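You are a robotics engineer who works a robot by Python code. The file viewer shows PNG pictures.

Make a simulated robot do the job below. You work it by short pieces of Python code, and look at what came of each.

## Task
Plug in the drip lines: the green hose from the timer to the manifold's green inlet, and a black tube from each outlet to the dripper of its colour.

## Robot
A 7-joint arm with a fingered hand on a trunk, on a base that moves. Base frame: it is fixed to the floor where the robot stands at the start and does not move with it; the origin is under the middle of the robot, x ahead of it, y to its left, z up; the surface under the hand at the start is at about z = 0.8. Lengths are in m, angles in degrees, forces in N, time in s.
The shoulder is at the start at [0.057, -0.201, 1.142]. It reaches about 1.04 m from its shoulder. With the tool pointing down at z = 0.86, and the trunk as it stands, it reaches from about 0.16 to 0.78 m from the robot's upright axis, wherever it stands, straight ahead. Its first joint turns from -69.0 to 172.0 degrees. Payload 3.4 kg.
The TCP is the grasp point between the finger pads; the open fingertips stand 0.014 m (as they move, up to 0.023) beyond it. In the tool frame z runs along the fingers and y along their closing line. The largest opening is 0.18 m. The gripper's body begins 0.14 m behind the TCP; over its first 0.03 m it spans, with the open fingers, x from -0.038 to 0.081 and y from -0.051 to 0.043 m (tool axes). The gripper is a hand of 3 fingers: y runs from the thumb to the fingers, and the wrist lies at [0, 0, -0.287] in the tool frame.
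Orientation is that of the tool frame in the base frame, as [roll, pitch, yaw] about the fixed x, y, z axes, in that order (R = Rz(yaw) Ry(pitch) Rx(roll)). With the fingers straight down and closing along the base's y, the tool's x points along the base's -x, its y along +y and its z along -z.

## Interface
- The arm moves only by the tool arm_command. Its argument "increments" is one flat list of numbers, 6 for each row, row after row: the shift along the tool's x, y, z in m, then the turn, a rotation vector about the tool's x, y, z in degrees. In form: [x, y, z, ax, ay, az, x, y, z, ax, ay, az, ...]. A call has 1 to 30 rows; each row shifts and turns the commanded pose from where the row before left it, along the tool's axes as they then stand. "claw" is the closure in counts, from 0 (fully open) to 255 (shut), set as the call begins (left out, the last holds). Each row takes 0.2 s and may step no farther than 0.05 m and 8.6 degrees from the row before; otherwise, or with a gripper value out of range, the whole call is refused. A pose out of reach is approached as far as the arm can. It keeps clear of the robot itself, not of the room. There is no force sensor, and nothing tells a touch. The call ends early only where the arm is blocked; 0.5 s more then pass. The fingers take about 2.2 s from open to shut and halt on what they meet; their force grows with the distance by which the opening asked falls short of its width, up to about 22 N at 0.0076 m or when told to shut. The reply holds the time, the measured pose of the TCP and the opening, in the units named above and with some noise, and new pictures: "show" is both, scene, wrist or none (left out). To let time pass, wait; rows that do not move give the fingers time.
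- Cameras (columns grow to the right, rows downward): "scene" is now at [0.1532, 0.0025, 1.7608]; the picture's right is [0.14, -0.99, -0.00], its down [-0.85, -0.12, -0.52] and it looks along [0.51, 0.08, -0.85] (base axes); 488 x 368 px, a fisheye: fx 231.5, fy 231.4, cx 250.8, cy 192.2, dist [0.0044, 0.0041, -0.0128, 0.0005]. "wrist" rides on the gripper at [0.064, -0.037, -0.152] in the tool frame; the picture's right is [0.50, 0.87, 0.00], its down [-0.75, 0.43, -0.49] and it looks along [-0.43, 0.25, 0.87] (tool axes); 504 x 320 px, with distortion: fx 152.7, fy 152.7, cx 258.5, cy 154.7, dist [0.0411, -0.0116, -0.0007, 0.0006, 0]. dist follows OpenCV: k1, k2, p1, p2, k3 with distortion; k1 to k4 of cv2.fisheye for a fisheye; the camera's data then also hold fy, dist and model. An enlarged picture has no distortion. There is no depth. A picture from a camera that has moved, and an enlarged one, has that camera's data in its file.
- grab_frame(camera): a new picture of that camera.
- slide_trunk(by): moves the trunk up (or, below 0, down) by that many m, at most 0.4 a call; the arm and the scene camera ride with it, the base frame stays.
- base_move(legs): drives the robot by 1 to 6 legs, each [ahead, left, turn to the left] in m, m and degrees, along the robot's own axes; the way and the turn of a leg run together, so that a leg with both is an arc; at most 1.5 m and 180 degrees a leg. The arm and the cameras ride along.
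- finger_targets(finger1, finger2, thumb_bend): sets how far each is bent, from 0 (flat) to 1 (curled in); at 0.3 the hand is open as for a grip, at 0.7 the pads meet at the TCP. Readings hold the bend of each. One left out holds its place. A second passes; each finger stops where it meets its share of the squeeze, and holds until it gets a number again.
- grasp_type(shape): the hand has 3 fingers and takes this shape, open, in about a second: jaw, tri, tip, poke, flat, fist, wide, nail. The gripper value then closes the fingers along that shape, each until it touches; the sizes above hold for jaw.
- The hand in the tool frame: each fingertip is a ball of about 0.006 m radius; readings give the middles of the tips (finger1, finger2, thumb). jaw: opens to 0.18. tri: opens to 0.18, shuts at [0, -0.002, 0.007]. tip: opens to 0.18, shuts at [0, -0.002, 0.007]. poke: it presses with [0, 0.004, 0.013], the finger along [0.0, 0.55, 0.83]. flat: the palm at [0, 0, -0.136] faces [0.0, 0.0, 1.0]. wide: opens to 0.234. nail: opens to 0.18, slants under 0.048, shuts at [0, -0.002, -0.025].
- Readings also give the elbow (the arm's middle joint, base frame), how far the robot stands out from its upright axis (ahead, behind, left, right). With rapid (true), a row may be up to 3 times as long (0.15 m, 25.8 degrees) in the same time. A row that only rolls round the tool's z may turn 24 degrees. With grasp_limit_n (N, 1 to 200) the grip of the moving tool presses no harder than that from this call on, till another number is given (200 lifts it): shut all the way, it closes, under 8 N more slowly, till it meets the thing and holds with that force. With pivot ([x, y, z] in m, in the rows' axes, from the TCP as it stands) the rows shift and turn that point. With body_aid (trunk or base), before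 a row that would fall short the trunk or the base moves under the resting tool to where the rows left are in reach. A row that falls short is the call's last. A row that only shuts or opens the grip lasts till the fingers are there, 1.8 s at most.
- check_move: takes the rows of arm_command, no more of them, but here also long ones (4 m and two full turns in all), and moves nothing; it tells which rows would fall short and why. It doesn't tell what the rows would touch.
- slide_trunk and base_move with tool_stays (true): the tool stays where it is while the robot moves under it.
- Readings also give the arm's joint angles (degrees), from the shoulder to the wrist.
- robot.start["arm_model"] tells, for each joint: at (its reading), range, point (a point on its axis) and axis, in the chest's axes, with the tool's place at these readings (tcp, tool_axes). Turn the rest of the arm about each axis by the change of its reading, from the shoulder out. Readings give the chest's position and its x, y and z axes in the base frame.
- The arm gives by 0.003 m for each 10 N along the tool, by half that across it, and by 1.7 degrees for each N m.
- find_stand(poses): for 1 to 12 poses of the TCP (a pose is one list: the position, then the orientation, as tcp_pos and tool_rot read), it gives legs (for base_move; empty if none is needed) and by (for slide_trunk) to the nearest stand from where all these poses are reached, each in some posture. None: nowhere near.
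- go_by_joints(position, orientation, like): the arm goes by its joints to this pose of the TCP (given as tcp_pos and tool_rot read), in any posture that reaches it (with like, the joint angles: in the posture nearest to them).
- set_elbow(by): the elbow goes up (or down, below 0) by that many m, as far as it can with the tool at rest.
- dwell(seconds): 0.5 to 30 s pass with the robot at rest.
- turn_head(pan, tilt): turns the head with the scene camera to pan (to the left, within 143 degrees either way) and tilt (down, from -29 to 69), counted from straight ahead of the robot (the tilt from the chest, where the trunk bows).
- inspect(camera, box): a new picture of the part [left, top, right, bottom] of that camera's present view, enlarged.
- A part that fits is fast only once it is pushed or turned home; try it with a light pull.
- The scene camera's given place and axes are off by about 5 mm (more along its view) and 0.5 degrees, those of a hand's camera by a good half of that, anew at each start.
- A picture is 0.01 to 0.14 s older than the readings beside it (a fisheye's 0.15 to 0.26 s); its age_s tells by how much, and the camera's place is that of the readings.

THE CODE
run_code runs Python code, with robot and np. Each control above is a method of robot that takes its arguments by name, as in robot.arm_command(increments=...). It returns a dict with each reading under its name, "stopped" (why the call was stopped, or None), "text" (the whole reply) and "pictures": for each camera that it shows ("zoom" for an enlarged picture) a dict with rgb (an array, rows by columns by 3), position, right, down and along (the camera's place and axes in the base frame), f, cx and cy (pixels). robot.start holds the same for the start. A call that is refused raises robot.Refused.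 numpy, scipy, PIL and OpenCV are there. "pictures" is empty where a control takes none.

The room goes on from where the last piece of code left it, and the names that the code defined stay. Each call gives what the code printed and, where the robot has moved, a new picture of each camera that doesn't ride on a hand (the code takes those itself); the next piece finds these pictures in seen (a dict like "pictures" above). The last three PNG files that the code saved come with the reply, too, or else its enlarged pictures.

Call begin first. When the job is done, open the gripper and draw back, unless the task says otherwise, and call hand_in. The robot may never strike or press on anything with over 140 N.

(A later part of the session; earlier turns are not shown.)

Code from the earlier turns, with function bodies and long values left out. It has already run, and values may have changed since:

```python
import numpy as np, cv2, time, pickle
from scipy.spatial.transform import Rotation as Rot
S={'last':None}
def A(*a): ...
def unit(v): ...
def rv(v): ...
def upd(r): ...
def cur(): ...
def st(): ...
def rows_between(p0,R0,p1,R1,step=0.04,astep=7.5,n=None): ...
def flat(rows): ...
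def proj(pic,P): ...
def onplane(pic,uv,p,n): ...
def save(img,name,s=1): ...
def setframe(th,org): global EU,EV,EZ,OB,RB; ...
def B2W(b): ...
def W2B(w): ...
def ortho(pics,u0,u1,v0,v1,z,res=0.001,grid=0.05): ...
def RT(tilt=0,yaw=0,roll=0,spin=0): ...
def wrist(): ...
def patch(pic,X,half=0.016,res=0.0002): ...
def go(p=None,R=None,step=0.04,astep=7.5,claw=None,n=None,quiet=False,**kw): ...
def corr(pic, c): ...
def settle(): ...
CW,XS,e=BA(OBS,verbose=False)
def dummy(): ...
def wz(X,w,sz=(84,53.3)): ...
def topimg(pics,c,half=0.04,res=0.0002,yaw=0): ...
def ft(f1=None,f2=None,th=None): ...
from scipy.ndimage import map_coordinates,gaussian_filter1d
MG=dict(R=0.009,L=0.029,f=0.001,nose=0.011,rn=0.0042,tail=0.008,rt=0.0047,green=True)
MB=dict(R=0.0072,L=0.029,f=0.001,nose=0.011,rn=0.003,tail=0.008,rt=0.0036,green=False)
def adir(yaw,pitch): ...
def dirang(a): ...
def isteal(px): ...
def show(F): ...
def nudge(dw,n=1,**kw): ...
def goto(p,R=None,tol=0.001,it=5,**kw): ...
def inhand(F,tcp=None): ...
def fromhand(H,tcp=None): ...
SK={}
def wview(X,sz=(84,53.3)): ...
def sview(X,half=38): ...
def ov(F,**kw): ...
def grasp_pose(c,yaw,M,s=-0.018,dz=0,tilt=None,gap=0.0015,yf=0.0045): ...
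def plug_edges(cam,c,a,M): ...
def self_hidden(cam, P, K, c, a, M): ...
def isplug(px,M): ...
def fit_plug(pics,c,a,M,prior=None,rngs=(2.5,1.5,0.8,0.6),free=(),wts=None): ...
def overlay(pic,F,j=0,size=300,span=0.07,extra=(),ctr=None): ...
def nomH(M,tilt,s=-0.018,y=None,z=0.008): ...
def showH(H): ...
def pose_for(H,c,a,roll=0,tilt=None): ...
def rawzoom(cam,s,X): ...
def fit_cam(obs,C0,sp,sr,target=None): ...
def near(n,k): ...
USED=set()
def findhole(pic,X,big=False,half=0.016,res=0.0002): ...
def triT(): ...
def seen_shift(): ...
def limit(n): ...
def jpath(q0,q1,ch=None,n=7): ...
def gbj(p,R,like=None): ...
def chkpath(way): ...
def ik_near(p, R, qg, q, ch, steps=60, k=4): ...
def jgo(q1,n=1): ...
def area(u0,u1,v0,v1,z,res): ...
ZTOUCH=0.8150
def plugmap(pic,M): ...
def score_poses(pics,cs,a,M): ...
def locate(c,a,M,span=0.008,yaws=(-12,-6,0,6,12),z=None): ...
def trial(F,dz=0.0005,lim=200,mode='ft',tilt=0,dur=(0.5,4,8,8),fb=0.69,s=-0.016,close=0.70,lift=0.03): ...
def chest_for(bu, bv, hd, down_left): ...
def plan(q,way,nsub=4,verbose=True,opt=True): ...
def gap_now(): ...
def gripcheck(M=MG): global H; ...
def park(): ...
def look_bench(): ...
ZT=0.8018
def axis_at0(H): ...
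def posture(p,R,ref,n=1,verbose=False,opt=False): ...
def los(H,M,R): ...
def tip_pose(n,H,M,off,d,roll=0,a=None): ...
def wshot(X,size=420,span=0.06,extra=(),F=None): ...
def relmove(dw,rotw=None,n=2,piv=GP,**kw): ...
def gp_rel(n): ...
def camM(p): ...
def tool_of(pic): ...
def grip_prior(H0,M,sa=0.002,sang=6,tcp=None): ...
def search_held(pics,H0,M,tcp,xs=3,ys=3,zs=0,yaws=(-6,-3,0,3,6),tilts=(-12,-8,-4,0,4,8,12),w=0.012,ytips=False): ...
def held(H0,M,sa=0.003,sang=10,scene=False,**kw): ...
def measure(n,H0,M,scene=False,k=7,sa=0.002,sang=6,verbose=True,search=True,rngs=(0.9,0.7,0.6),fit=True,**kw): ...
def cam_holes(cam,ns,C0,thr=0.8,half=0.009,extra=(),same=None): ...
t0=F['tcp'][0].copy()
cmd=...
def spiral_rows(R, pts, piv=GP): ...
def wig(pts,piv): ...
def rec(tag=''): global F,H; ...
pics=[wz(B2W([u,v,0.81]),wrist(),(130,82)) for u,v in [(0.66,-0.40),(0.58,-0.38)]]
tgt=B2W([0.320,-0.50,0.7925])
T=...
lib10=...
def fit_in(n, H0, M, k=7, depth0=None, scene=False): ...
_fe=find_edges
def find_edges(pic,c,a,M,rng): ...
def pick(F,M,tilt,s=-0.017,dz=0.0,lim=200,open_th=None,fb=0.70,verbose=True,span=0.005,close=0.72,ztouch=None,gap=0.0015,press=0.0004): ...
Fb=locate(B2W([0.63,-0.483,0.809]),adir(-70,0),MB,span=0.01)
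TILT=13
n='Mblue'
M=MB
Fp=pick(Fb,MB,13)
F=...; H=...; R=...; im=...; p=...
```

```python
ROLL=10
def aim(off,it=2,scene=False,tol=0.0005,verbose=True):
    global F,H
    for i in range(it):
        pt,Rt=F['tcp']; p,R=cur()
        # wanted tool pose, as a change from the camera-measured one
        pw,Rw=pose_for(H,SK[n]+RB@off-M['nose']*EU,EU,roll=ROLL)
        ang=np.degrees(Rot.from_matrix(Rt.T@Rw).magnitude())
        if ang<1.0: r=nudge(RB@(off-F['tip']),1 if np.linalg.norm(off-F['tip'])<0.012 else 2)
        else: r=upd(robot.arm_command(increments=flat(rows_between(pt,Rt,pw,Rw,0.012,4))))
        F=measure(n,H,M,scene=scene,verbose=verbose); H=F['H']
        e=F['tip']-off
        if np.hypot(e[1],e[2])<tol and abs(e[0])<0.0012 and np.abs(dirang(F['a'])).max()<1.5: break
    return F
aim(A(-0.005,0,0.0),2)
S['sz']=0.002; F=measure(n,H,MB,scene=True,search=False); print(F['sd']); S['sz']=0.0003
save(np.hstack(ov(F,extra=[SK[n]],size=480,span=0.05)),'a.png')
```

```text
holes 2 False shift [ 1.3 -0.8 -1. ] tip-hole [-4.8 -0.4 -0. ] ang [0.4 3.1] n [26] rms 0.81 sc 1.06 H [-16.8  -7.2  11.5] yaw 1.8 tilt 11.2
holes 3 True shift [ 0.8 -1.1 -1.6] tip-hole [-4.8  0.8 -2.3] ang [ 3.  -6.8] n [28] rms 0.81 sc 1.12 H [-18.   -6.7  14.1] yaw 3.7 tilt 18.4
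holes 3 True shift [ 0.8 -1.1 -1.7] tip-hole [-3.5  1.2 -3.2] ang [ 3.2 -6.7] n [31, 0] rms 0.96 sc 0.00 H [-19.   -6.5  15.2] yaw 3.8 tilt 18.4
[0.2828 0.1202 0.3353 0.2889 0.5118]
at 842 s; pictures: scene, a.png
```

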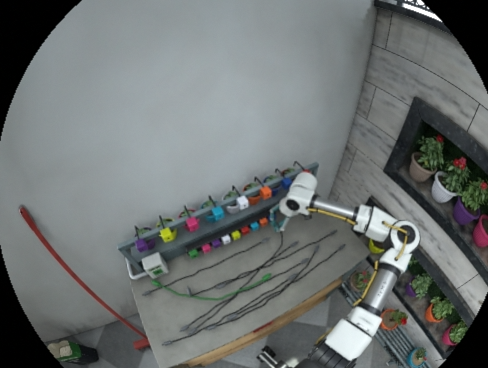

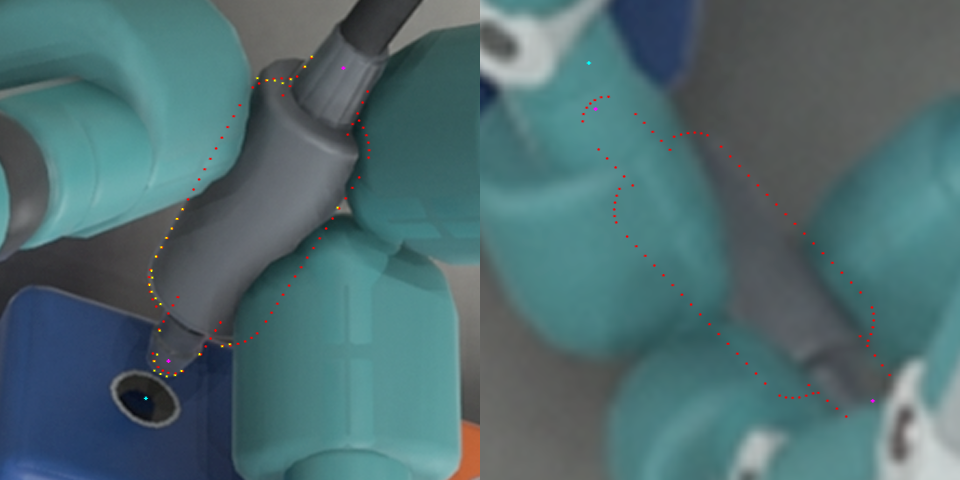

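```python
lib11=r'''
MB['rtube']=0.0025; MG['rtube']=0.0035
_pe=plug_edges if 'PE0' not in S else S['PE0']; S['PE0']=_pe
def plug_edges(cam,c,a,M):
    P,N,K=S['PE0'](cam,c,a,M)
    if M['green']: return P,N,K
    q0=c-(M['L']+M['tail'])*a; d=cam-q0; e1=unit(d-(d@a)*a); e2=np.cross(a,e1); ph=np.radians([-50,-30,-10,10,30,50])
    rad=np.cos(ph)[:,None]*e1+np.sin(ph)[:,None]*e2; q=q0+M['rtube']*rad; n=np.cross(np.cross(a,rad),q-cam); n/=np.linalg.norm(n,axis=1)[:,None]; n*=-np.sign(n@a)[:,None]
    return np.vstack([P,q]),np.vstack([N,n]),np.concatenate([K,np.full(6,5)])
def plugness(g,M):
    s=g.mean(-1)+12
    if M['green']: return np.clip(((g[...,1]-np.maximum(g[...,0],g[...,2]))/s-0.12)/0.08,-1,1)
    p=np.clip(((g[...,2]-g[...,1])/s-0.01)/0.025,-1,1)
    p=np.where((g.max(-1)-g.min(-1))/s>0.3,-1,p); p=np.where(s<42,np.minimum(p,0),p); return p
def find_edges(pic,c,a,M,rng):
    P,N,K=plug_edges(pic['position'],c,a,M); uv=proj(pic,P); nn=proj(pic,P+N*0.001)-uv; sc=np.linalg.norm(nn,axis=1); nn/=sc[:,None]
    hid=self_hidden(pic['position'],P,K,c,a,M)&(K!=5)
    if 'img' not in pic: pic['img']=pic['rgb'].astype(np.float32)
    img=pic['img']; H,W=img.shape[:2]; tt=np.stack([-nn[:,1],nn[:,0]],1)
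    h=0.1; ts=np.arange(-rng-2.0,rng+2.0+1e-6,h); out=[]; ar=np.arange(len(ts)); cl=lambda i:np.clip(i,0,len(ts)-1)
    for i in range(len(P)):
        if hid[i] or K[i] in M.get('skip',()): continue
        pts=uv[i]+ts[:,None,None]*sc[i]*nn[i]+A(-0.5,0,0.5)[None,:,None]*sc[i]*tt[i]*(1 if K[i]==0 else 0.5)
        if pts.min()<1 or pts[...,0].max()>W-2 or pts[...,1].max()>H-2: continue
        pr=cv2.remap(img,pts[...,0].astype(np.float32),pts[...,1].astype(np.float32),cv2.INTER_LINEAR).mean(1)
        sg=max(1.5,0.7/sc[i]/h)
        g=gaussian_filter1d(pr,sg,axis=0,order=1); m=np.linalg.norm(g,axis=1)
        ps=gaussian_filter1d(pr,sg,axis=0); k=int(max(0.6,2.0/sc[i])/h)
        ins=ps[cl(ar-k)]; outs=ps[cl(ar+k)]; ok=isplug(ins,M)
        if K[i]==5: ok=ok&(outs.mean(1)<0.8*ins.mean(1))&~isteal(outs)
        elif not M['green']:
            same=(plugness(outs,M)>0.3)&(outs.mean(1)<1.5*ins.mean(1))&(outs.mean(1)>0.45*ins.mean(1)); ok=ok&~same
            ch=(ps[:,2]-ps[:,1])/(ps.mean(1)+12); m=np.sqrt(m**2+(300*gaussian_filter1d(ch,2,order=1))**2)
        w=m*ok*(np.abs(ts)<=rng)*np.exp(-0.5*(ts/rng)**2); w[1:-1]*=(m[1:-1]>=m[:-2])&(m[1:-1]>=m[2:])
        j=int(np.argmax(w))
        if w[j]<=0 or m[j]/h<8: continue
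        dj=0.5*(m[j-1]-m[j+1])/(m[j-1]-2*m[j]+m[j+1]-1e-9)
        one=bool(isteal(outs[j]) or isteal(ps[min(j+int(1.6*k),len(ts)-1)]))
        out.append((i,uv[i]+(ts[j]+dj*h)*sc[i]*nn[i],nn[i],sc[i],one,K[i]))
    return out
'''
open('lib11.py','w').write(lib11); exec(lib11)
im=[]
for Hs in (F['H'],(A(-0.0168,-0.0072,0.0115),unit(A(-0.98,0.03,0.195))),(A(-0.0168,-0.0072,0.0105),unit(A(-0.99,0.03,0.1)))):
    Fx=measure(n,Hs,MB,rngs=(1.5,0.9,0.6)); im+=ov(Fx,extra=[SK[n]],size=420,span=0.052)
save(np.hstack(im),'a.png')
```

```text
holes 3 True shift [ 0.8 -1.1 -1.7] tip-hole [-6.3 -0.6  0.7] ang [ 0.2 -1.1] n [35] rms 1.03 sc 1.22 H [-16.8  -7.3  11.8] yaw 2.0 tilt 12.4
holes 3 True shift [ 0.8 -1.1 -1.7] tip-hole [-6.4 -0.5  0.7] ang [ 0.3 -1.3] n [33] rms 1.04 sc 1.17 H [-16.8  -7.2  11.8] yaw 2.0 tilt 12.5
holes 3 True shift [ 0.8 -1.1 -1.7] tip-hole [-6.1 -0.7  1.7] ang [-0.   0.7] n [35] rms 1.01 sc 1.23 H [-17.1  -7.2  11.2] yaw 2.0 tilt 10.5
at 842 s; pictures: a.png
```

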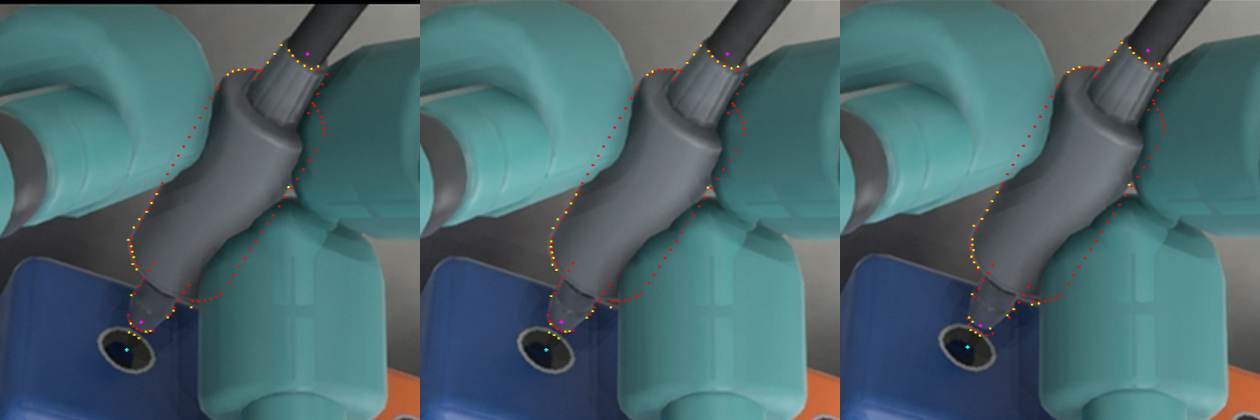

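```python
_fe2=find_edges
def find_edges(pic,c,a,M,rng):
    E=_fe2(pic,c,a,M,rng); X=S.get('hole')
    if X is None: return E
    out=[]
    for e in E:
        if e[5] in(1,2,3):
            q=onplane(pic,e[1],X,EU)
            if np.linalg.norm(q-X)<(0.0058 if M['green'] else 0.0049): continue
        out.append(e)
    return out
S['hole']=SK[n]
F=measure(n,(A(-0.0168,-0.0072,0.0118),unit(A(-0.976,0.035,0.215))),MB); H=F['H']
aim(A(-0.0015,0,0.0),2)
im=ov(F,extra=[SK[n]],size=320,span=0.05)
def rec(tag=''):
    global F,H
    F=fit_in(n,H,M); H=F['H']; got=RB.T@(F['tcp'][0]-t0); F['lag']=cmd-got
    print(tag,'got',(got*1000).round(1),'lag',((cmd-got)*1000).round(1),'tip',(F['tip']*1000).round(1),np.round(dirang(F['a']),1),F['n'],'fx',np.array(S['last']['fingertips'])[:2,0]*1000,end=' '); showH(H)
    im.append(overlay(F['pics'][0],F,0,extra=[SK[n]],size=320,span=0.05))
t0=F['tcp'][0].copy(); cmd=np.zeros(3)
for i in range(3):
    mv=A(0.002,0,0)
    if i==0: mv[1:]=-F['tip'][1:]
    nudge(RB@mv); cmd+=mv; rec(i)
    if F['lag'][0]>0.0022: break
save(np.hstack(im),'a.png')
```

```text
holes 3 True shift [ 0.8 -1.1 -1.6] tip-hole [-4.1  0.8 -2.2] ang [ 2.9 -6.3] n [27] rms 1.08 sc 1.13 H [-18.6  -6.7  14.2] yaw 3.6 tilt 17.9
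holes 2 False shift [ 1.2 -0.2 -0.7] tip-hole [-2.4 -1.7  2.7] ang [-3.3  5.3] n [26] rms 0.48 sc 1.08 H [-16.9  -7.7  11.7] yaw 1.2 tilt 12.0
holes 2 False shift [ 1.1 -0.2 -0.6] tip-hole [-2.7  0.2 -0.1] ang [0.1 0.5] n [28] rms 0.72 sc 1.07 H [-17.   -7.8  11.6] yaw 1.1 tilt 11.8
0 got [ 1.8 -0.3  1.4] lag [ 0.2  0.1 -1.4] tip [ 0.5 -1.2  2. ] [-2.9  5.8] [26] fx [ 5.1 -5.5] H [-18.3  -8.3  12.2] yaw -0.9 tilt 6.1
1 got [ 3.  -0.4  0.4] lag [ 1.   0.2 -0.3] tip [ 1.2 -1.2  2. ] [-2.5  7.3] [23] fx [ 6.  -5.5] H [-18.   -8.1  11.5] yaw -0.1 tilt 4.6
2 got [ 4.9 -0.5  0.4] lag [ 1.1  0.3 -0.3] tip [ 2.7 -0.6  1.6] [-1.2  6.7] [25] fx [ 6.  -5.5] H [-17.6  -7.8  11.7] yaw 1.0 tilt 5.4
at 846 s; pictures: scene, a.png
```

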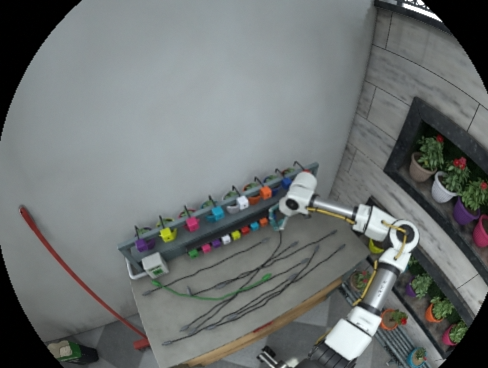

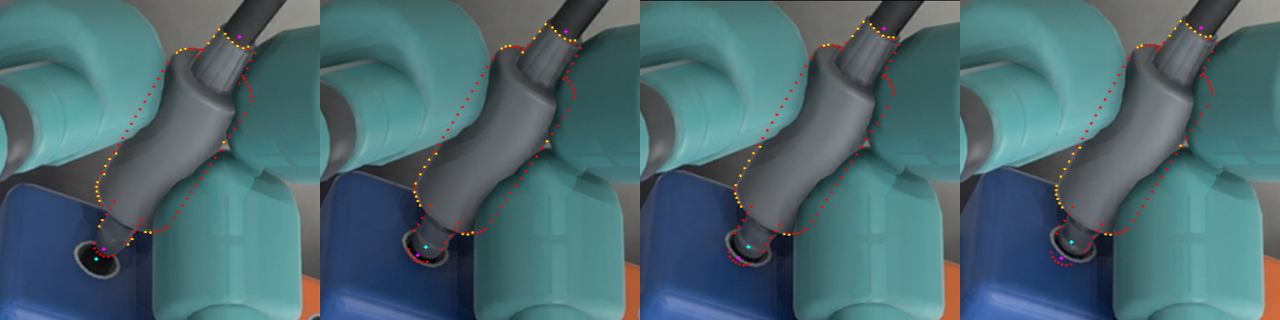

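```python
Hf=(A(-0.017,-0.0076,0.0117),unit(A(-np.cos(np.radians(12)),0.025,np.sin(np.radians(12)))))
def peek(tag='',size=320,span=0.032):
    global F
    F=measure(n,Hf,M,search=False,fit=False,verbose=False); got=RB.T@(F['tcp'][0]-t0); F['lag']=cmd-got
    print(tag,'got',(got*1000).round(1),'lag',((cmd-got)*1000).round(1),'rigid tip',(F['tip']*1000).round(1),'tips',np.array(S['last']['fingertips']).ravel()*1000)
    im.append(overlay(F['pics'][0],dict(F,c=F['c']+5*EZ),None,size=size,span=span,ctr=SK[n]-0.004*EU))
im=[]; peek('now')
for i in range(3):
    mv=A(0.0015,0,0); nudge(RB@mv); cmd+=mv; peek(i)
    if F['lag'][0]>0.003: break
save(np.hstack(im),'a.png')
```

```text
now got [ 4.9 -0.4  0.4] lag [ 1.1  0.2 -0.3] rigid tip [ 2.3 -0.   0.1] tips [  6.    2.2   7.5  -5.5   2.8   6.9  -0.2 -18.5  10. ]
0 got [ 5.1 -1.5  0.5] lag [ 2.4  1.3 -0.4] rigid tip [ 2.5 -1.   0.3] tips [  7.    2.1   6.6  -5.1   2.2   6.1  -0.2 -18.5  10. ]
1 got [ 5.5 -1.5  1.4] lag [ 3.5  1.3 -1.3] rigid tip [ 2.8 -1.2  1. ] tips [  7.    2.1   6.6  -5.1   2.2   6.1  -0.2 -18.5  10. ]
at 847 s; pictures: scene, a.png
```

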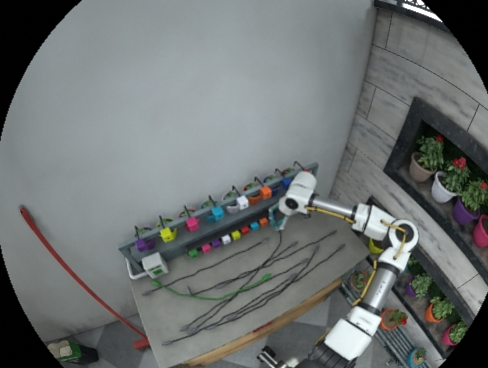

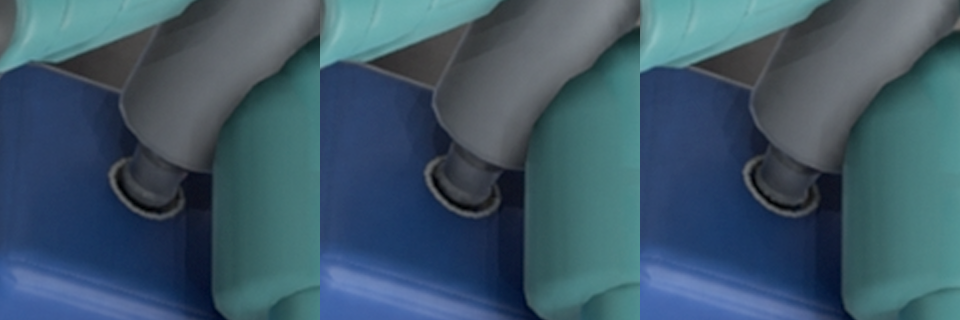

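```python
im=[]; piv=axis_at0(Hf)
mv=A(-0.0022,0,0); nudge(RB@mv); cmd+=mv
pts=[(0,r_*np.cos(t),r_*np.sin(t),0) for t,r_ in zip(np.linspace(0,4*np.pi,16),np.linspace(0.0006,0.0018,16))]+[(0,0,0,0)]
wig(pts,piv); peek('spiral')
mv=A(0.002,0,0); nudge(RB@mv); cmd+=mv; peek('push')
wig([(0,0,0,a) for a in (7,14,20,14,7,0,-7,-14,-7,0)],piv); peek('twist')
w_=0.003
wig([(0,w_*np.cos(t),w_*np.sin(t),0) for t in np.linspace(0,2*np.pi,9)]+[(0,0,0,0)],piv); peek('circle')
save(np.hstack(im),'a.png')
```

```text
spiral got [ 6.5 -0.6  0.3] lag [ 0.3  0.4 -0.2] rigid tip [ 3.8 -0.3 -0. ] tips [  7.5   1.1   7.7  -3.7   2.1   6.2  -0.4 -18.9  10.1]
push got [ 6.2 -1.5  0.7] lag [ 2.6  1.3 -0.6] rigid tip [ 3.5 -1.2  0.3] tips [  7.5   1.1   7.7  -3.7   2.1   6.2  -0.4 -18.9  10.1]
twist got [ 8.3 -2.9  0.9] lag [ 0.5  2.7 -0.8] rigid tip [ 5.6 -2.5  0.8] tips [ 6.7  5.6  7.9 -5.6  5.2  8.3  0.2 -2.7  6.9]
circle got [ 8.8 -1.4  0.6] lag [ 0.   1.2 -0.5] rigid tip [ 6.2 -1.1  0.6] tips [ 6.7  5.6  7.9 -5.6  5.2  8.3  0.2 -2.7  6.9]
at 859 s; pictures: scene, a.png
```

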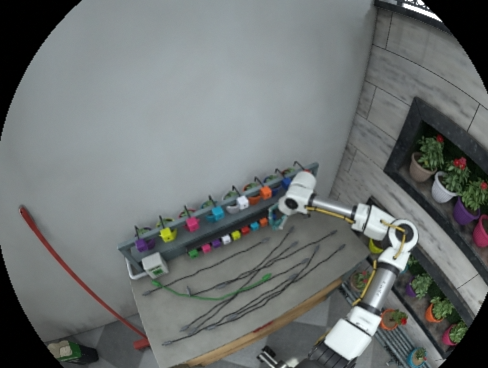

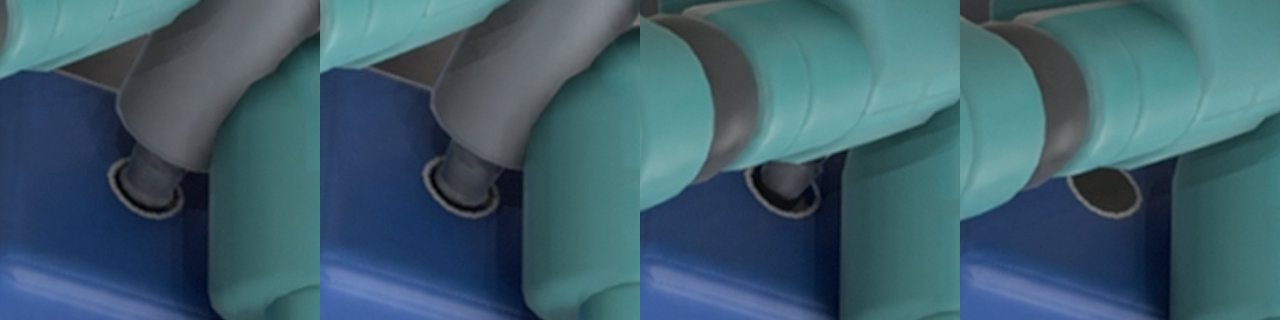

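```python
lib12=r'''
def find_plugs(pics,c,half,M,yaws=None,top=1,res=0.0008):
    c=np.array(c,float); c[2]=ZT+M['R']; img,P=topimg(pics,c,half,res); g=cv2.GaussianBlur(img.astype(np.float32),(0,0),0.8)
    pm=plugness(g,M).astype(np.float32); pm[isteal(g)]=-0.3; pm[img.max(2)==0]=-0.5
    tube=((g.mean(2)<0.55*np.median(g.mean(2)))&(img.max(2)>0)).astype(np.float32) if not M['green'] else (pm>0).astype(np.float32)
    k=int(0.042/res); yy,xx=np.mgrid[-k:k+1,-k:k+1]; U=-yy*res; V=-xx*res; out=[]
    for y in (range(-180,180,8) if yaws is None else yaws):
        s=U*np.cos(np.radians(y))+V*np.sin(np.radians(y)); t=np.abs(-U*np.sin(np.radians(y))+V*np.cos(np.radians(y))); h=M['L']/2
        body=(np.abs(s)<h)&(t<M['R']); ring=(np.abs(s)<h)&(t>M['R']+0.002)&(t<M['R']+0.006); nose=(s>h)&(s<h+0.01)&(t<M['rn'])
        ends=(np.abs(s)>h+0.004)&(np.abs(s)<h+0.008)&(t>0.0055)&(t<0.009)
        tb=(s<-h-0.012)&(s>-h-0.026)&(t<0.0025); nt=(s>h+0.016)&(s<h+0.026)&(t<0.0025)
        T=body/body.sum()-0.5*ring/ring.sum()+0.15*nose/nose.sum()-0.2*ends/ends.sum(); T2=0.3*tb/tb.sum()-0.15*nt/nt.sum()
        m=cv2.filter2D(pm,-1,T.astype(np.float32),borderType=cv2.BORDER_REPLICATE)+cv2.filter2D(tube,-1,T2.astype(np.float32),borderType=cv2.BORDER_CONSTANT); out.append((y,m))
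    Ms=np.stack([m for y,m in out]); best=Ms.max(0); arg=Ms.argmax(0); res_=[]
    for i in range(top):
        iy,ix=np.unravel_index(np.argmax(best),best.shape); y=out[arg[iy,ix]][0]; a=adir(y,0)
        res_.append(dict(c=P[iy,ix]+a*M['L']/2,a=a,M=M,sc=float(best[iy,ix]))); cv2.circle(best,(int(ix),int(iy)),int(0.014/res),-9,-1)
    return res_,img
def hunt(b,M,half=0.06,yaws=None):
    c=B2W([b[0],b[1],ZT+M['R']]); w=wrist(); dist=np.linalg.norm(c-w['position']); px=min(250,max(84,2.4*half/dist*152.7)); z=wz(c,w,(px*1.2,px*1.2*0.635))
    Fs,img=find_plugs([z],c,half,M,yaws); F=Fs[0]; print('hunt',W2B(F['c']).round(3),round(dirang(F['a'])[0]),round(F['sc'],2)); F['img']=img; return F
def over(F,tilt,h=0.05,**kw):
    p,R=grasp_pose(F['c'],dirang(F['a'])[0],F['M'],tilt=tilt); return go(p+h*EZ,R,**kw)
'''
open('lib12.py','w').write(lib12); exec(lib12)
S['hole']=None
r=nudge(-0.04*EU,2); ft(0.6,0.6,0.56)
r=go(B2W([0.60,-0.45,0.91]),RT(13,-50))
Fb=hunt((0.63,-0.46),MB,0.06); save(Fb['img'],'a.png',2)
```

```text
hunt [ 0.638 -0.462  0.809] -68 1.83
at 863 s; pictures: scene, a.png
```

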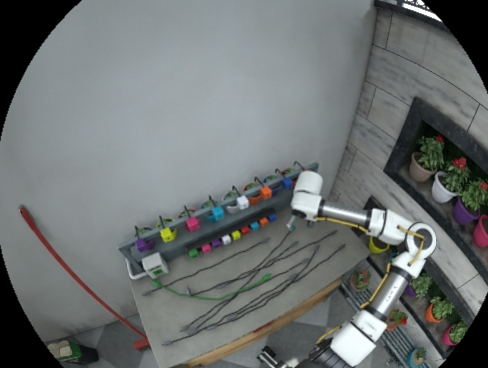

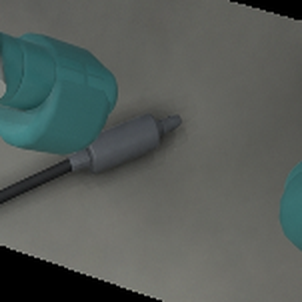

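```python
def bring(n_,F0,M_,tilt=13,roll=0,s=-0.017,close=0.74,fb=0.70,mid=None,**kw):
    global n,M,H,F,TILT,ROLL,im
    n,M,TILT,ROLL=n_,M_,tilt,roll; S['hole']=None
    Fp=pick(F0,M,tilt,s=s,close=close,fb=fb,**kw); im=[overlay(S['Fpick']['pic'],S['Fpick'],size=260)]
    if Fp is None: return False
    H=Fp['H']; nudge(0.04*EZ,2); F=held(H,M,ys=3); H=F['H']; print('sc %.2f'%F['sc'],end=' '); showH(H); im+=ov(F,size=260)
    if F['sc']<0.6: return False
    S['hole']=SK[n]
    p,R=tip_pose(n,H,M,-0.024*EU+0.002*EZ,np.zeros(3),roll=roll)
    for pm,Rm in (mid or []): go(pm,Rm,step=0.03,astep=8)
    r=go(p-0.02*EU,R,step=0.03,astep=8.5); r=go(p,R)
    if not r['ok']: st(); return False
    F=measure(n,H,M); H=F['H']
    aim(A(-0.013,0,0),1); im+=ov(F,extra=[SK[n]],size=260)
    return F['sc']>0.6
def near_hole(u=-0.002,it=3,tol=0.0006):
    global F
    for i in range(it):
        off=A(u,0,0); pt,Rt=F['tcp']; pw,Rw=pose_for(H,SK[n]+RB@off-M['nose']*EU,EU,roll=ROLL)
        if np.degrees(Rot.from_matrix(Rt.T@Rw).magnitude())>1.5: upd(robot.arm_command(increments=flat(rows_between(pt,Rt,pw,Rw,0.012,4))))
        else: nudge(RB@(off-F['tip'])*(1 if i==0 else 0.8))
        F=measure(n,H,M,search=False,fit=False,verbose=False); print('  near',(F['tip']*1000).round(1),np.round(dirang(F['a']),1))
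        if np.hypot(*F['tip'][1:])<tol and F['tip'][0]>u-0.002: break
    im.append(overlay(F['pics'][0],F,None,extra=[SK[n]],size=260,span=0.05))
def peek(tag='',size=260,span=0.05):
    global F
    F=measure(n,H,M,search=False,fit=False,verbose=False); got=RB.T@(F['tcp'][0]-t0); F['lag']=cmd-got
    print(tag,'got',(got*1000).round(1),'lag',((cmd-got)*1000).round(1),'rigid tip',(F['tip']*1000).round(1),'tips',np.array(S['last']['fingertips']).ravel()*1000)
    im.append(overlay(F['pics'][0],dict(F,c=F['c']+5*EZ),None,size=size,span=span,ctr=SK[n]-0.012*EU))
over(Fb,13); Fb=locate(Fb['c'],Fb['a'],MB,span=0.005)
ok=bring('Mblue',Fb,MB)
if ok:
    near_hole()
    t0=F['tcp'][0].copy(); cmd=A(0.0175,-F['tip'][1],-F['tip'][2]); nudge(RB@cmd,3); peek('push')
save(np.hstack(im),'a.png')
```

```text
c [ 0.638  -0.4602  0.8076] ang [-67.61  -0.73] n [71] rms 0.71 sd [0.14 0.17 0.29 0.13 0.32] []
pick err mm: s 0.2 y -5.4 z -0.6 [54]
pick err mm: s -0.2 y 6.1 z -1.9 [47]
pick err mm: s -1.7 y -7.0 z -0.6 [52]
pick: not at the place
at 877 s; pictures: scene, a.png
```

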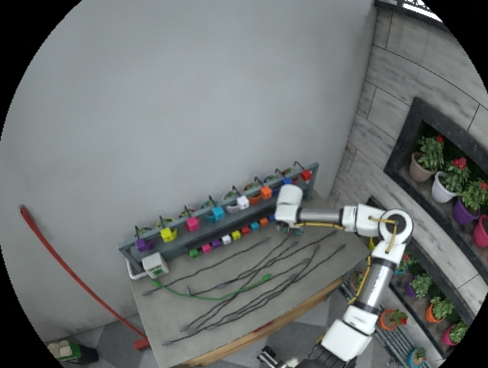

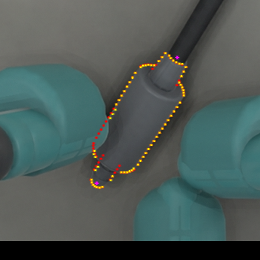

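```python
st(); print(S['last']['fingertips'],W2B(cur()[0]))
for i in range(3):
    settle(); print(W2B(cur()[0]),S['last']['robot x, y, heading'],S['last']['chest position'])
z=wview(cur()[0]+0.007*cur()[1][:,2]); zs=sview(B2W([0.66,-0.43,0.95]),60)
save(np.hstack([cv2.resize(z['rgb'],(770,488)),zs['rgb']]),'a.png',0.9)
```

```text
t 877.4 p [0.6973, -0.3349, 0.8163] rot [179.9, 13.2, 121.3] w 0.017 q [-13.0, 117.6, 9.5, 110.2, 94.5, -68.8, 18.7] base [-0.0122, -0.0001, 19.6] trunk [-0.183, 0.359]
[[0.0049, -0.0012, 0.0073], [-0.006, 0.001, 0.0083], [0.0, -0.033, 0.0081]] [ 0.6373 -0.4384  0.8163]
[ 0.6374 -0.4382  0.8167] [-0.0122, -0.0001, 19.6] [0.0556, 0.0196, 1.0766]
[ 0.6363 -0.4405  0.813 ] [-0.0123, -0.0001, 19.6] [0.0557, 0.0193, 1.0765]
[ 0.6378 -0.4395  0.8154] [-0.0123, -0.0001, 19.6] [0.0558, 0.0196, 1.0765]
at 880 s; pictures: scene, a.png
```

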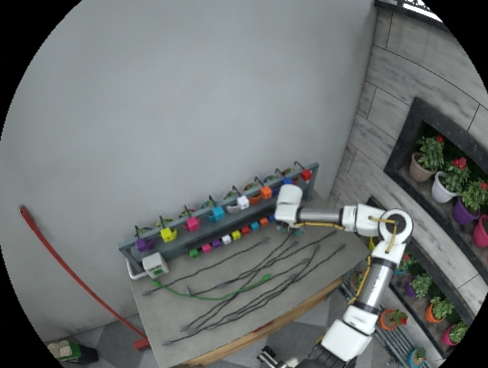

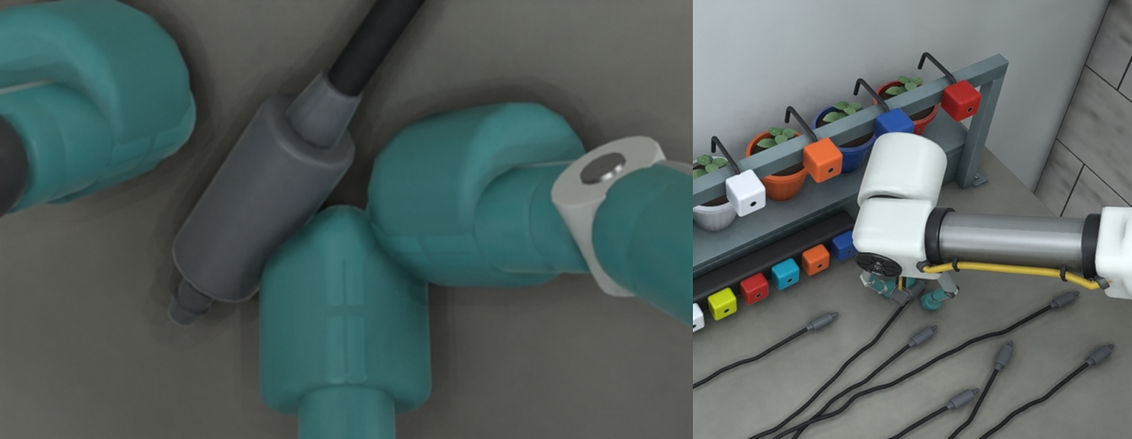

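```python
lib13=r'''
def pick(F,M,tilt,s=-0.017,dz=0.0,lim=200,open_th=None,fb=0.70,verbose=True,span=0.005,close=0.72,ztouch=None,gap=0.0015,press=0.0002):
    ztouch=ZTOUCH if ztouch is None else ztouch; t=np.radians(tilt); rf=0.007+(0.70-fb)*0.2
    zt=ztouch+max(M['R']-0.006+dz,0.866*rf*np.sin(t)-press)-0.0072*(1-np.cos(t))
    c=F['c'].copy(); yaw=dirang(F['a'])[0]; th=open_th or (0.59 if M['green'] else 0.612)
    ft(fb-0.03,fb-0.03,th); ft(fb,fb,th); yf=0.5*rf
    p,R=grasp_pose(c,yaw,M,s=s,tilt=tilt,yf=yf,gap=gap); p[2]=zt
    r=goto(p+0.02*EZ,R,step=0.03,tol=0.003,it=1,grasp_limit_n=lim)
    if not r['ok']: return None
    F=locate(c,adir(yaw,0),M,span=span,yaws=(-6,-3,0,3,6))
    S['Fpick']=F
    if F['n'][0]<28 or F['sc']<0.9: print('plug not found well',F['sc']); show(F); return None
    c=F['c'].copy(); yaw=dirang(F['a'])[0]; a=adir(yaw,0); lf=np.cross(EZ,a)
    p,R=grasp_pose(c,yaw,M,s=s,tilt=tilt,yf=yf,gap=gap); p[2]=zt
    def look(h):
        F2=locate(c,a,M,span=0.003,yaws=(-3,0,3)); tcp=tool_of(F2['pic']); e=F2['c']+s*a-(tcp[0]+tcp[1]@A(0,yf-0.006-M['R']-gap,0.0072))
        return F2,tcp,e@a,e@lf,(tcp[0][2]+cur()[0][2])/2-zt-h
    go(p+0.005*EZ,R,step=0.008)
    for k in range(3):
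        for j in range(3):
            F2,tcp,es,ey,ez=look(0.005)
            if F2['n'][0]<20: es,ey=(p-cur()[0])@a,(p-cur()[0])@lf
            if abs(es)<0.001 and abs(ey)<0.001: break
            nudge(0.8*(es*a+ey*lf)-0.7*ez*EZ); ez=cur()[0][2]-zt-0.005
        nudge(-(0.005+ez)*EZ,2)
        F2,tcp,es,ey,ez=look(0)
        if verbose: print('pick err mm: s %.1f y %.1f z %.1f'%(es*1000,ey*1000,ez*1000),F2['n'])
        if ez>0.0009 and ez<0.003: nudge(-ez*EZ); F2,tcp,es,ey,ez=look(0); print('   z now %.1f'%(ez*1000))
        if F2['n'][0]>=20 and abs(es)<0.0017 and abs(ey)<0.0025 and ez<0.0012: break
        nudge(0.005*EZ)
    else: print('pick: not at the place'); return None
    F=F2; F['H']=inhand(F,tcp); S['Fpick']=F
    S['z0']=0.0072+(zt+max(ez,-0.0003)-0.0072*np.cos(t)-ZT-M['R'])/np.cos(t)+0.0012
    ft(None,None,close)
    if verbose: print(S['last']['fingertips'],S['last']['time'],'z0 %.1f cam %.1f'%(S['z0']*1000,axis_at0(F['H'])[2]*1000))
    return F
'''
open('lib13.py','w').write(lib13); exec(lib13)
nudge(0.035*EZ,2); settle(); Fb=locate(Fb['c'],Fb['a'],MB,span=0.01)
ok=bring('Mblue',Fb,MB)
if ok:
    near_hole()
    t0=F['tcp'][0].copy(); cmd=A(0.0175,-F['tip'][1],-F['tip'][2]); nudge(RB@cmd,3); peek('push')
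save(np.hstack(im),'a.png')
```

```text
pick err mm: s 0.5 y -0.3 z -0.1 [67]
[[0.0061, 0.0033, 0.0075], [-0.0063, 0.0039, 0.0076], [0.0003, -0.0172, 0.0081]] 888.1 z0 8.6 cam 7.6
sc 1.17 H [-17.7  -8.1  12.6] yaw 0.2 tilt 12.4
holes 3 True shift [ 0.9  0.2 -0.2] tip-hole [-23.4  -1.6   2.5] ang [-1.2  0.4] n [35] rms 0.65 sc 1.15 H [-17.9  -8.6  12.6] yaw -0.7 tilt 11.9
holes 4 True shift [ 1.6 -0.9 -1.2] tip-hole [-13.5   0.1   1.1] ang [ 0.4 -0.4] n [38] rms 0.65 sc 1.15 H [-17.9  -8.6  12.7] yaw -0.6 tilt 12.3
  near [-1.8 -0.2 -1. ] [ 0.4 -0.4]
  near [-1.4 -0.2 -0.6] [ 0.4 -0.4]
  near [-1.5 -0.1 -0.3] [ 0.4 -0.3]
push got [13.2 -3.7  1. ] lag [ 4.3  3.8 -0.7] rigid tip [11.6 -4.   0.5] tips [  4.9   8.5   8.6  -7.3   7.5   8.8   0.2 -13.8   7.5]
at 897 s; pictures: scene, a.png
```

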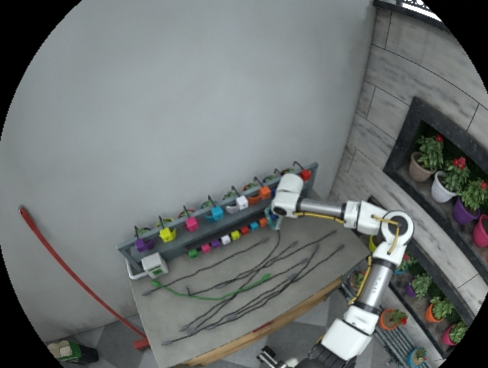

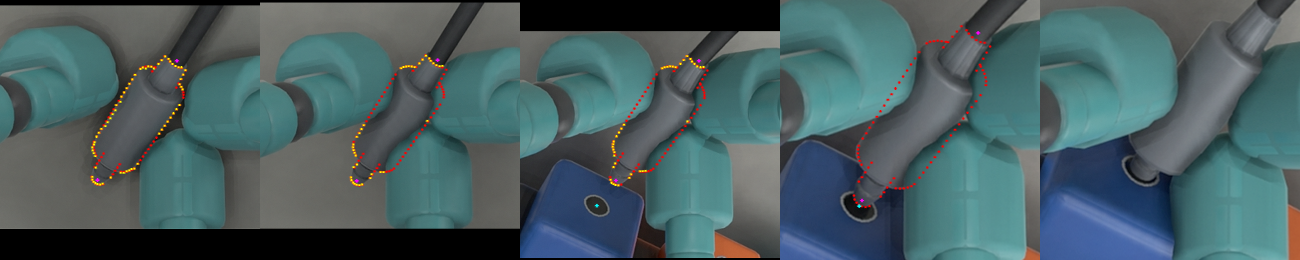

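```python
def facepatch(pic,X,half=0.009,res=0.00003):
    img,P=patch(pic,X,half,res); img=(255*(img/255.)**0.6).astype(np.uint8); N=img.shape[0]
    for k in range(-8,9,2):
        q=int(N/2+k*0.001/res); cv2.line(img,(q,N-8),(q,N),(255,255,0),1); cv2.line(img,(0,q),(8,q),(255,255,0),1)
    return img
pw=F['pics'][0]; d_=RB.T@unit(SK[n]-pw['position']); print(d_,d_[1]/d_[0],d_[2]/d_[0])
zs=sview(SK[n],20)
save(np.hstack([facepatch(pw,SK[n]),overlay(zs,dict(F,c=F['c']+5*EZ),None,size=601,span=0.09,ctr=SK[n]-0.01*EU)]),'a.png')
```

```text
[ 0.6108  0.19   -0.7686] 0.31109381548618953 -1.2582825909393123
at 897 s; pictures: a.png
```

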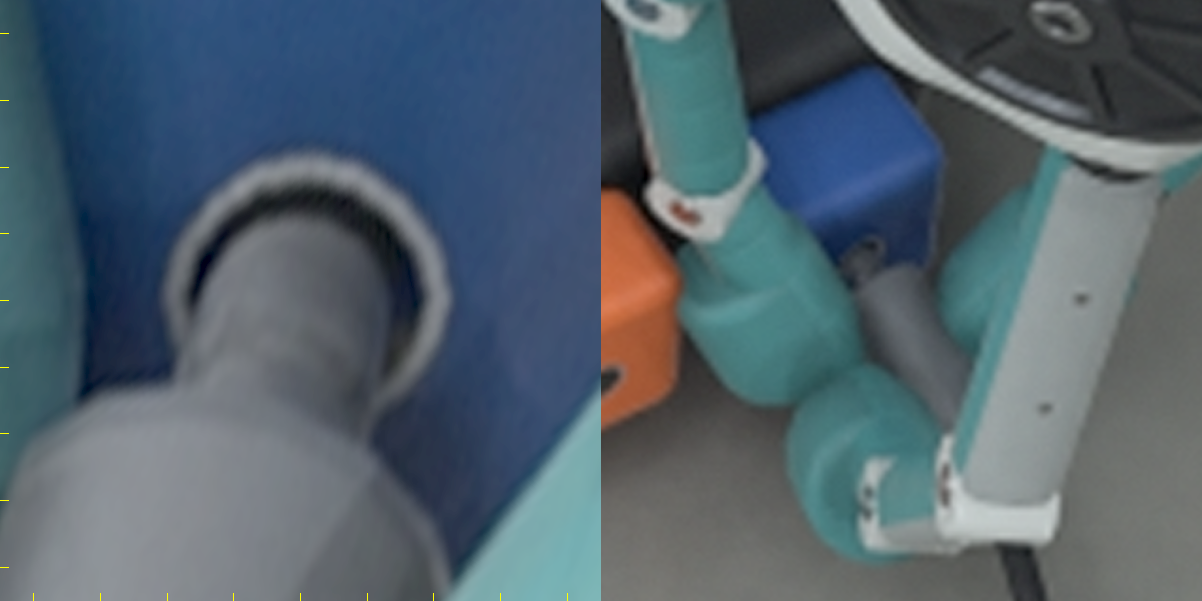

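```python
im=[]
mv=A(-0.004,-0.003,0); nudge(RB@mv); cmd+=mv; peek('unload',size=330)
ft(0.66,0.66,0.6); peek('open',size=330)
nudge(-0.012*EU+0.015*EZ,2); upd(robot.dwell(seconds=2)); peek('clear',size=330,span=0.07)
im.append(cv2.resize(facepatch(F['pics'][0],SK[n]),(330,330))); d_=RB.T@unit(SK[n]-F['pics'][0]['position']); print(d_[2]/d_[0])
save(np.hstack(im),'a.png')
```

```text
unload got [13.8 -0.7  1.1] lag [-0.3 -2.1 -0.8] rigid tip [12.2 -0.9  0.7] tips [  5.6   4.7   8.3  -4.8   3.2   7.3   0.2 -16.9   8.2]
open got [12.  -0.9  0. ] lag [ 1.5 -1.9  0.2] rigid tip [10.6 -0.9 -0.2] tips [ 12.4   6.9   8.6  -6.7   2.6   7.1   0.6 -29.4   8.2]
clear got [ 0.2 -2.2 15.1] lag [ 13.3  -0.6 -14.8] rigid tip [-1.4 -2.4 14.7] tips [ 13.6   8.1   8.1 -13.    8.2   6.8  -0.6 -28.5   6.9]
-1.2262049975964127
at 902 s; pictures: scene, a.png
```

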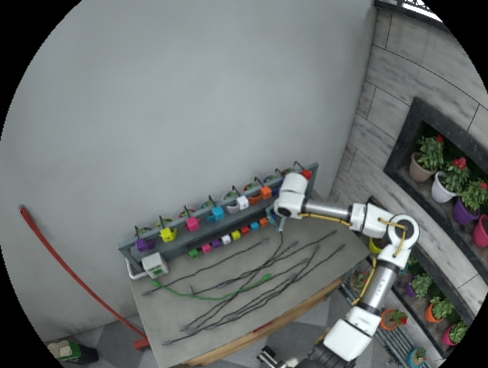

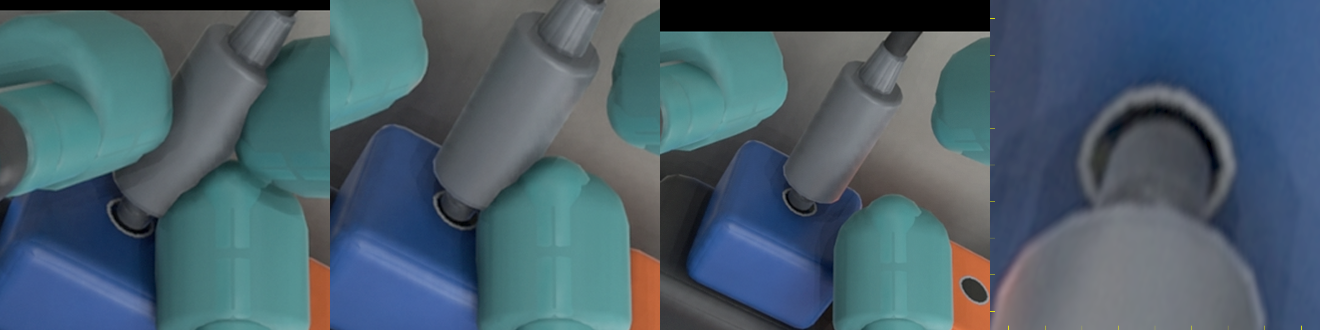

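```python
lib14=r'''
def standing(n,M,depth0=0.005,k=7,verbose=True):
    # pose of an unheld plug that stands in socket n
    m=SK[n]-0.016*EU; ns=[q for q in near(n,18) if q not in USED and q!=n][:k]
    w=robot.grab_frame(camera='wrist')['pictures']['wrist']; zw=rawzoom('wrist',corr(w,CW),m)
    ow=cam_holes('wrist',ns,CW,0.86,extra=[zw],same=zw); cw,ew=fit_cam(ow,CW,0.0012,0.12,n) if ow else (CW,None)
    pw=corr(zw,cw); tcp=tool_of(pw); Mx=dict(M,skip=(2,3)); best=(-99,)
    G=np.array([(dd,v,z) for dd in np.arange(2,12.6,1) for v in np.arange(-1.5,1.6,0.75) for z in (0,)])/1000
    for yw in(-6,-3,0,3,6):
        for pt in(-3,0,3,6):
            a=adir(yw,pt); C=SK[n]+(G[:,:1]-M['nose'])*a+G[:,1:2]*EV+G[:,2:]*EZ
            sc=score_poses([pw],C,a,M)-0.012*((yw/3)**2+(pt/3)**2+(G[:,1]/0.001)**2); j=int(np.argmax(sc))
            if sc[j]>best[0]: best=(sc[j],C[j],a)
    def pr(c,a):
        q=c-a*((c-SK[n])@EU)/(a@EU)-SK[n]; y,p=dirang(a)
        return [q@EV/0.0008,q[2]/0.0002,y/4,p/2]
    hole=S.get('hole'); S['hole']=SK[n]
    F=fit_plug([pw],best[1],best[2],Mx,rngs=(1.0,0.7,0.6),prior=pr); S['hole']=hole
    F['sc']=best[0]; F['tcp']=tcp; F['tip']=RB.T@(F['c']+M['nose']*F['a']-SK[n]); F['d']=tcp[0]-cur()[0]; F['ow']=ow; F['gap']=-(F['c']-SK[n])@EU
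    if verbose: print('standing',n,'gap %.1f'%(F['gap']*1000),'tip',(F['tip']*1000).round(1),np.round(dirang(F['a']),1),F['n'],'sc %.2f rms %.2f'%(F['sc'],F['rms']),'holes',len(ow),'d',(RB.T@F['d']*1000).round(1))
    return F
def to_pose(F,pw,Rw,step=0.012,astep=6):
    pt,Rt=F['tcp']; return upd(robot.arm_command(increments=flat(rows_between(pt,Rt,pw,Rw,step,astep))))
'''
open('lib14.py','w').write(lib14); exec(lib14)
Fs=standing(n,MB); im=ov(Fs,size=330)
ft(0.70,0.70,0.6)
p,R=grasp_pose(Fs['c'],0,MB,s=-0.021,tilt=20,yf=0.0035,gap=0.001,dz=0.0005)
to_pose(Fs,p+0.015*EZ,R); Fs=standing(n,MB)
p,R=grasp_pose(Fs['c'],0,MB,s=-0.021,tilt=20,yf=0.0035,gap=0.001,dz=0.0005)
to_pose(Fs,p,R,0.008); Fs=standing(n,MB); print((RB.T@(Fs['tcp'][0]-p)*1000).round(1))
nudge(0.8*(p-Fs['tcp'][0])); Fs=standing(n,MB); print((RB.T@(Fs['tcp'][0]-p)*1000).round(1)); im+=ov(Fs,size=330)
save(np.hstack(im),'a.png')
```

```text
standing Mblue gap 5.6 tip [6.1 0.1 1.1] [1.2 6.7] [61] sc 2.05 rms 1.05 holes 3 d [ 1.5 -1.3 -0.4]
standing Mblue gap 5.1 tip [6.6 0.2 0.9] [0.9 6.9] [49] sc 1.51 rms 1.14 holes 2 d [ 1.8 -0.4  0.1]
standing Mblue gap 6.0 tip [5.7 0.1 0.9] [1.  5.4] [46] sc 1.61 rms 1.02 holes 2 d [ 1.1 -1.4 -1.2]
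[ 0.3 -0.5 -0.6]
standing Mblue gap 6.1 tip [5.7 0.1 0.9] [1.1 5.4] [49] sc 1.65 rms 1.02 holes 2 d [ 0.9 -0.4 -2.7]
[ 0.1 -0.2  0. ]
at 906 s; pictures: scene, a.png
```

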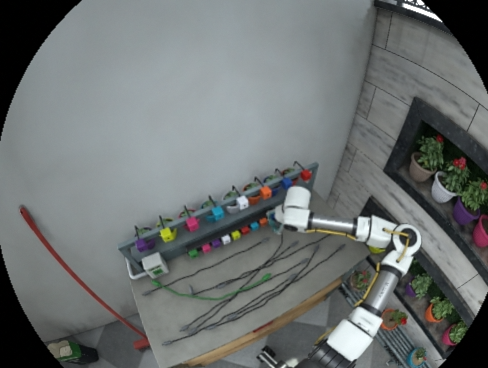

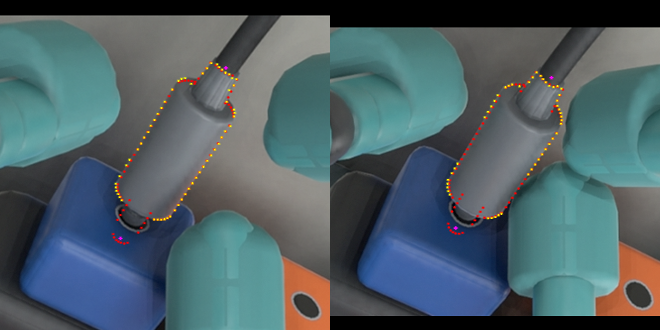

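```python
nudge(-0.0022*EZ); Fs=standing(n,MB); H=inhand(Fs,Fs['tcp']); showH(H); S['z0']=axis_at0(H)[2]
ft(None,None,0.74); im=[]
F=fit_in(n,H,M); H=F['H']; showH(H); print((F['tip']*1000).round(1),dirang(F['a']))
t0=F['tcp'][0].copy(); g=RB.T@(F['tcp'][0]+F['tcp'][1]@axis_at0(H)-SK[n]); print('grip',g*1000)
cmd=A(0.001,-g[1],-g[2]); nudge(RB@cmd); peek('level',size=330)
for i in range(3):
    mv=A(0.004,0,0); nudge(RB@mv); cmd+=mv; peek(i,size=330)
    if F['lag'][0]>0.006: break
save(np.hstack(im),'a.png')
```

```text
standing Mblue gap 6.5 tip [5.2 0.1 0.4] [2.2 0.6] [41] sc 1.61 rms 1.16 holes 2 d [ 0.   0.5 -0.6]
H [-19.4 -10.5  12.7] yaw 2.2 tilt 19.3
H [-19.3  -9.2  12.1] yaw -3.7 tilt 19.3
[ 4.8 -0.3  0.7] (np.float64(-3.79434791963976), np.float64(0.5915802213325769))
grip [-27.3918   1.8284   0.36  ]
level got [ 0.5 -0.7 -0.7] lag [ 0.5 -1.1  0.4] rigid tip [ 5.4 -1.  -0.1] tips [  6.5   2.    7.9  -5.2   2.6   7.9   0.3 -18.4   7.9]
0 got [ 2.  -1.4 -1. ] lag [ 3.  -0.4  0.6] rigid tip [ 6.8 -1.8 -0.3] tips [  8.5   3.1   8.1  -4.1   2.3   8.4  -0.4 -19.2   7.9]
1 got [ 7.6 -2.5 -2.3] lag [1.4 0.7 2. ] rigid tip [12.4 -2.8 -1.6] tips [  6.5   3.1   8.2  -4.3   5.1   8.1   0.2 -15.4   7.4]
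2 got [11.  -1.6 -3.7] lag [ 2.  -0.2  3.3] rigid tip [15.9 -1.9 -2.9] tips [  6.7   3.6   7.6  -4.1   2.7   9.6   0.2 -15.4   7.4]
at 910 s; pictures: scene, a.png
```

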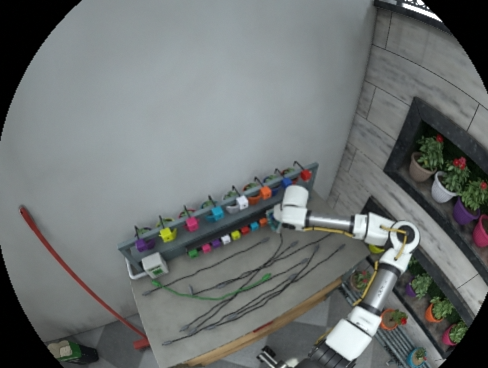

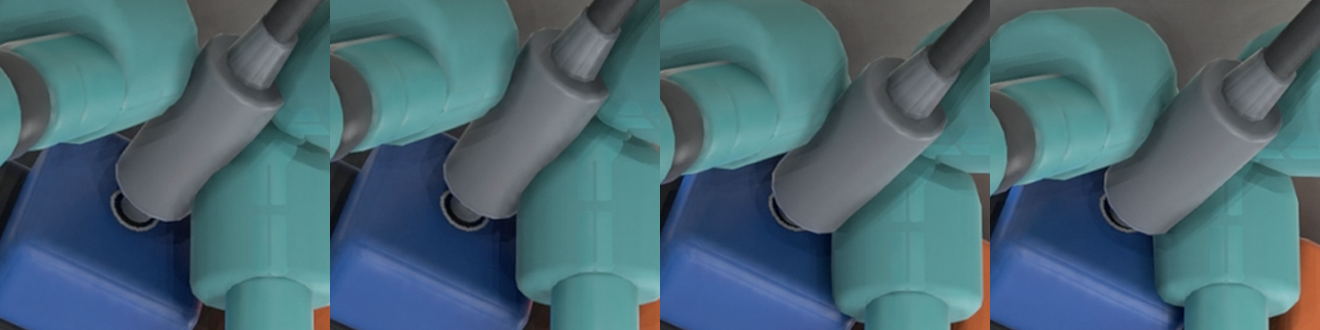

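```python
nudge(-0.004*EU); ft(0.64,0.64,0.58); settle()
nudge(-0.02*EU+0.02*EZ,2); settle()
Fs=standing(n,MB); im=ov(Fs,size=400); zs=sview(SK[n],20); im.append(overlay(zs,Fs,None,size=400,span=0.08))
im.append(cv2.resize(facepatch(Fs['pics'][0],SK[n]),(400,400))); d_=RB.T@unit(SK[n]-Fs['pics'][0]['position']); print(d_[2]/d_[0])
save(np.hstack(im),'a.png')
```

```text
standing Mblue gap 5.0 tip [6.8 0.2 0.5] [-3.   1.6] [58] sc 1.81 rms 1.11 holes 3 d [ 0.9 -0.2 -1.6]
-0.9240587451365447
at 915 s; pictures: scene, a.png
```

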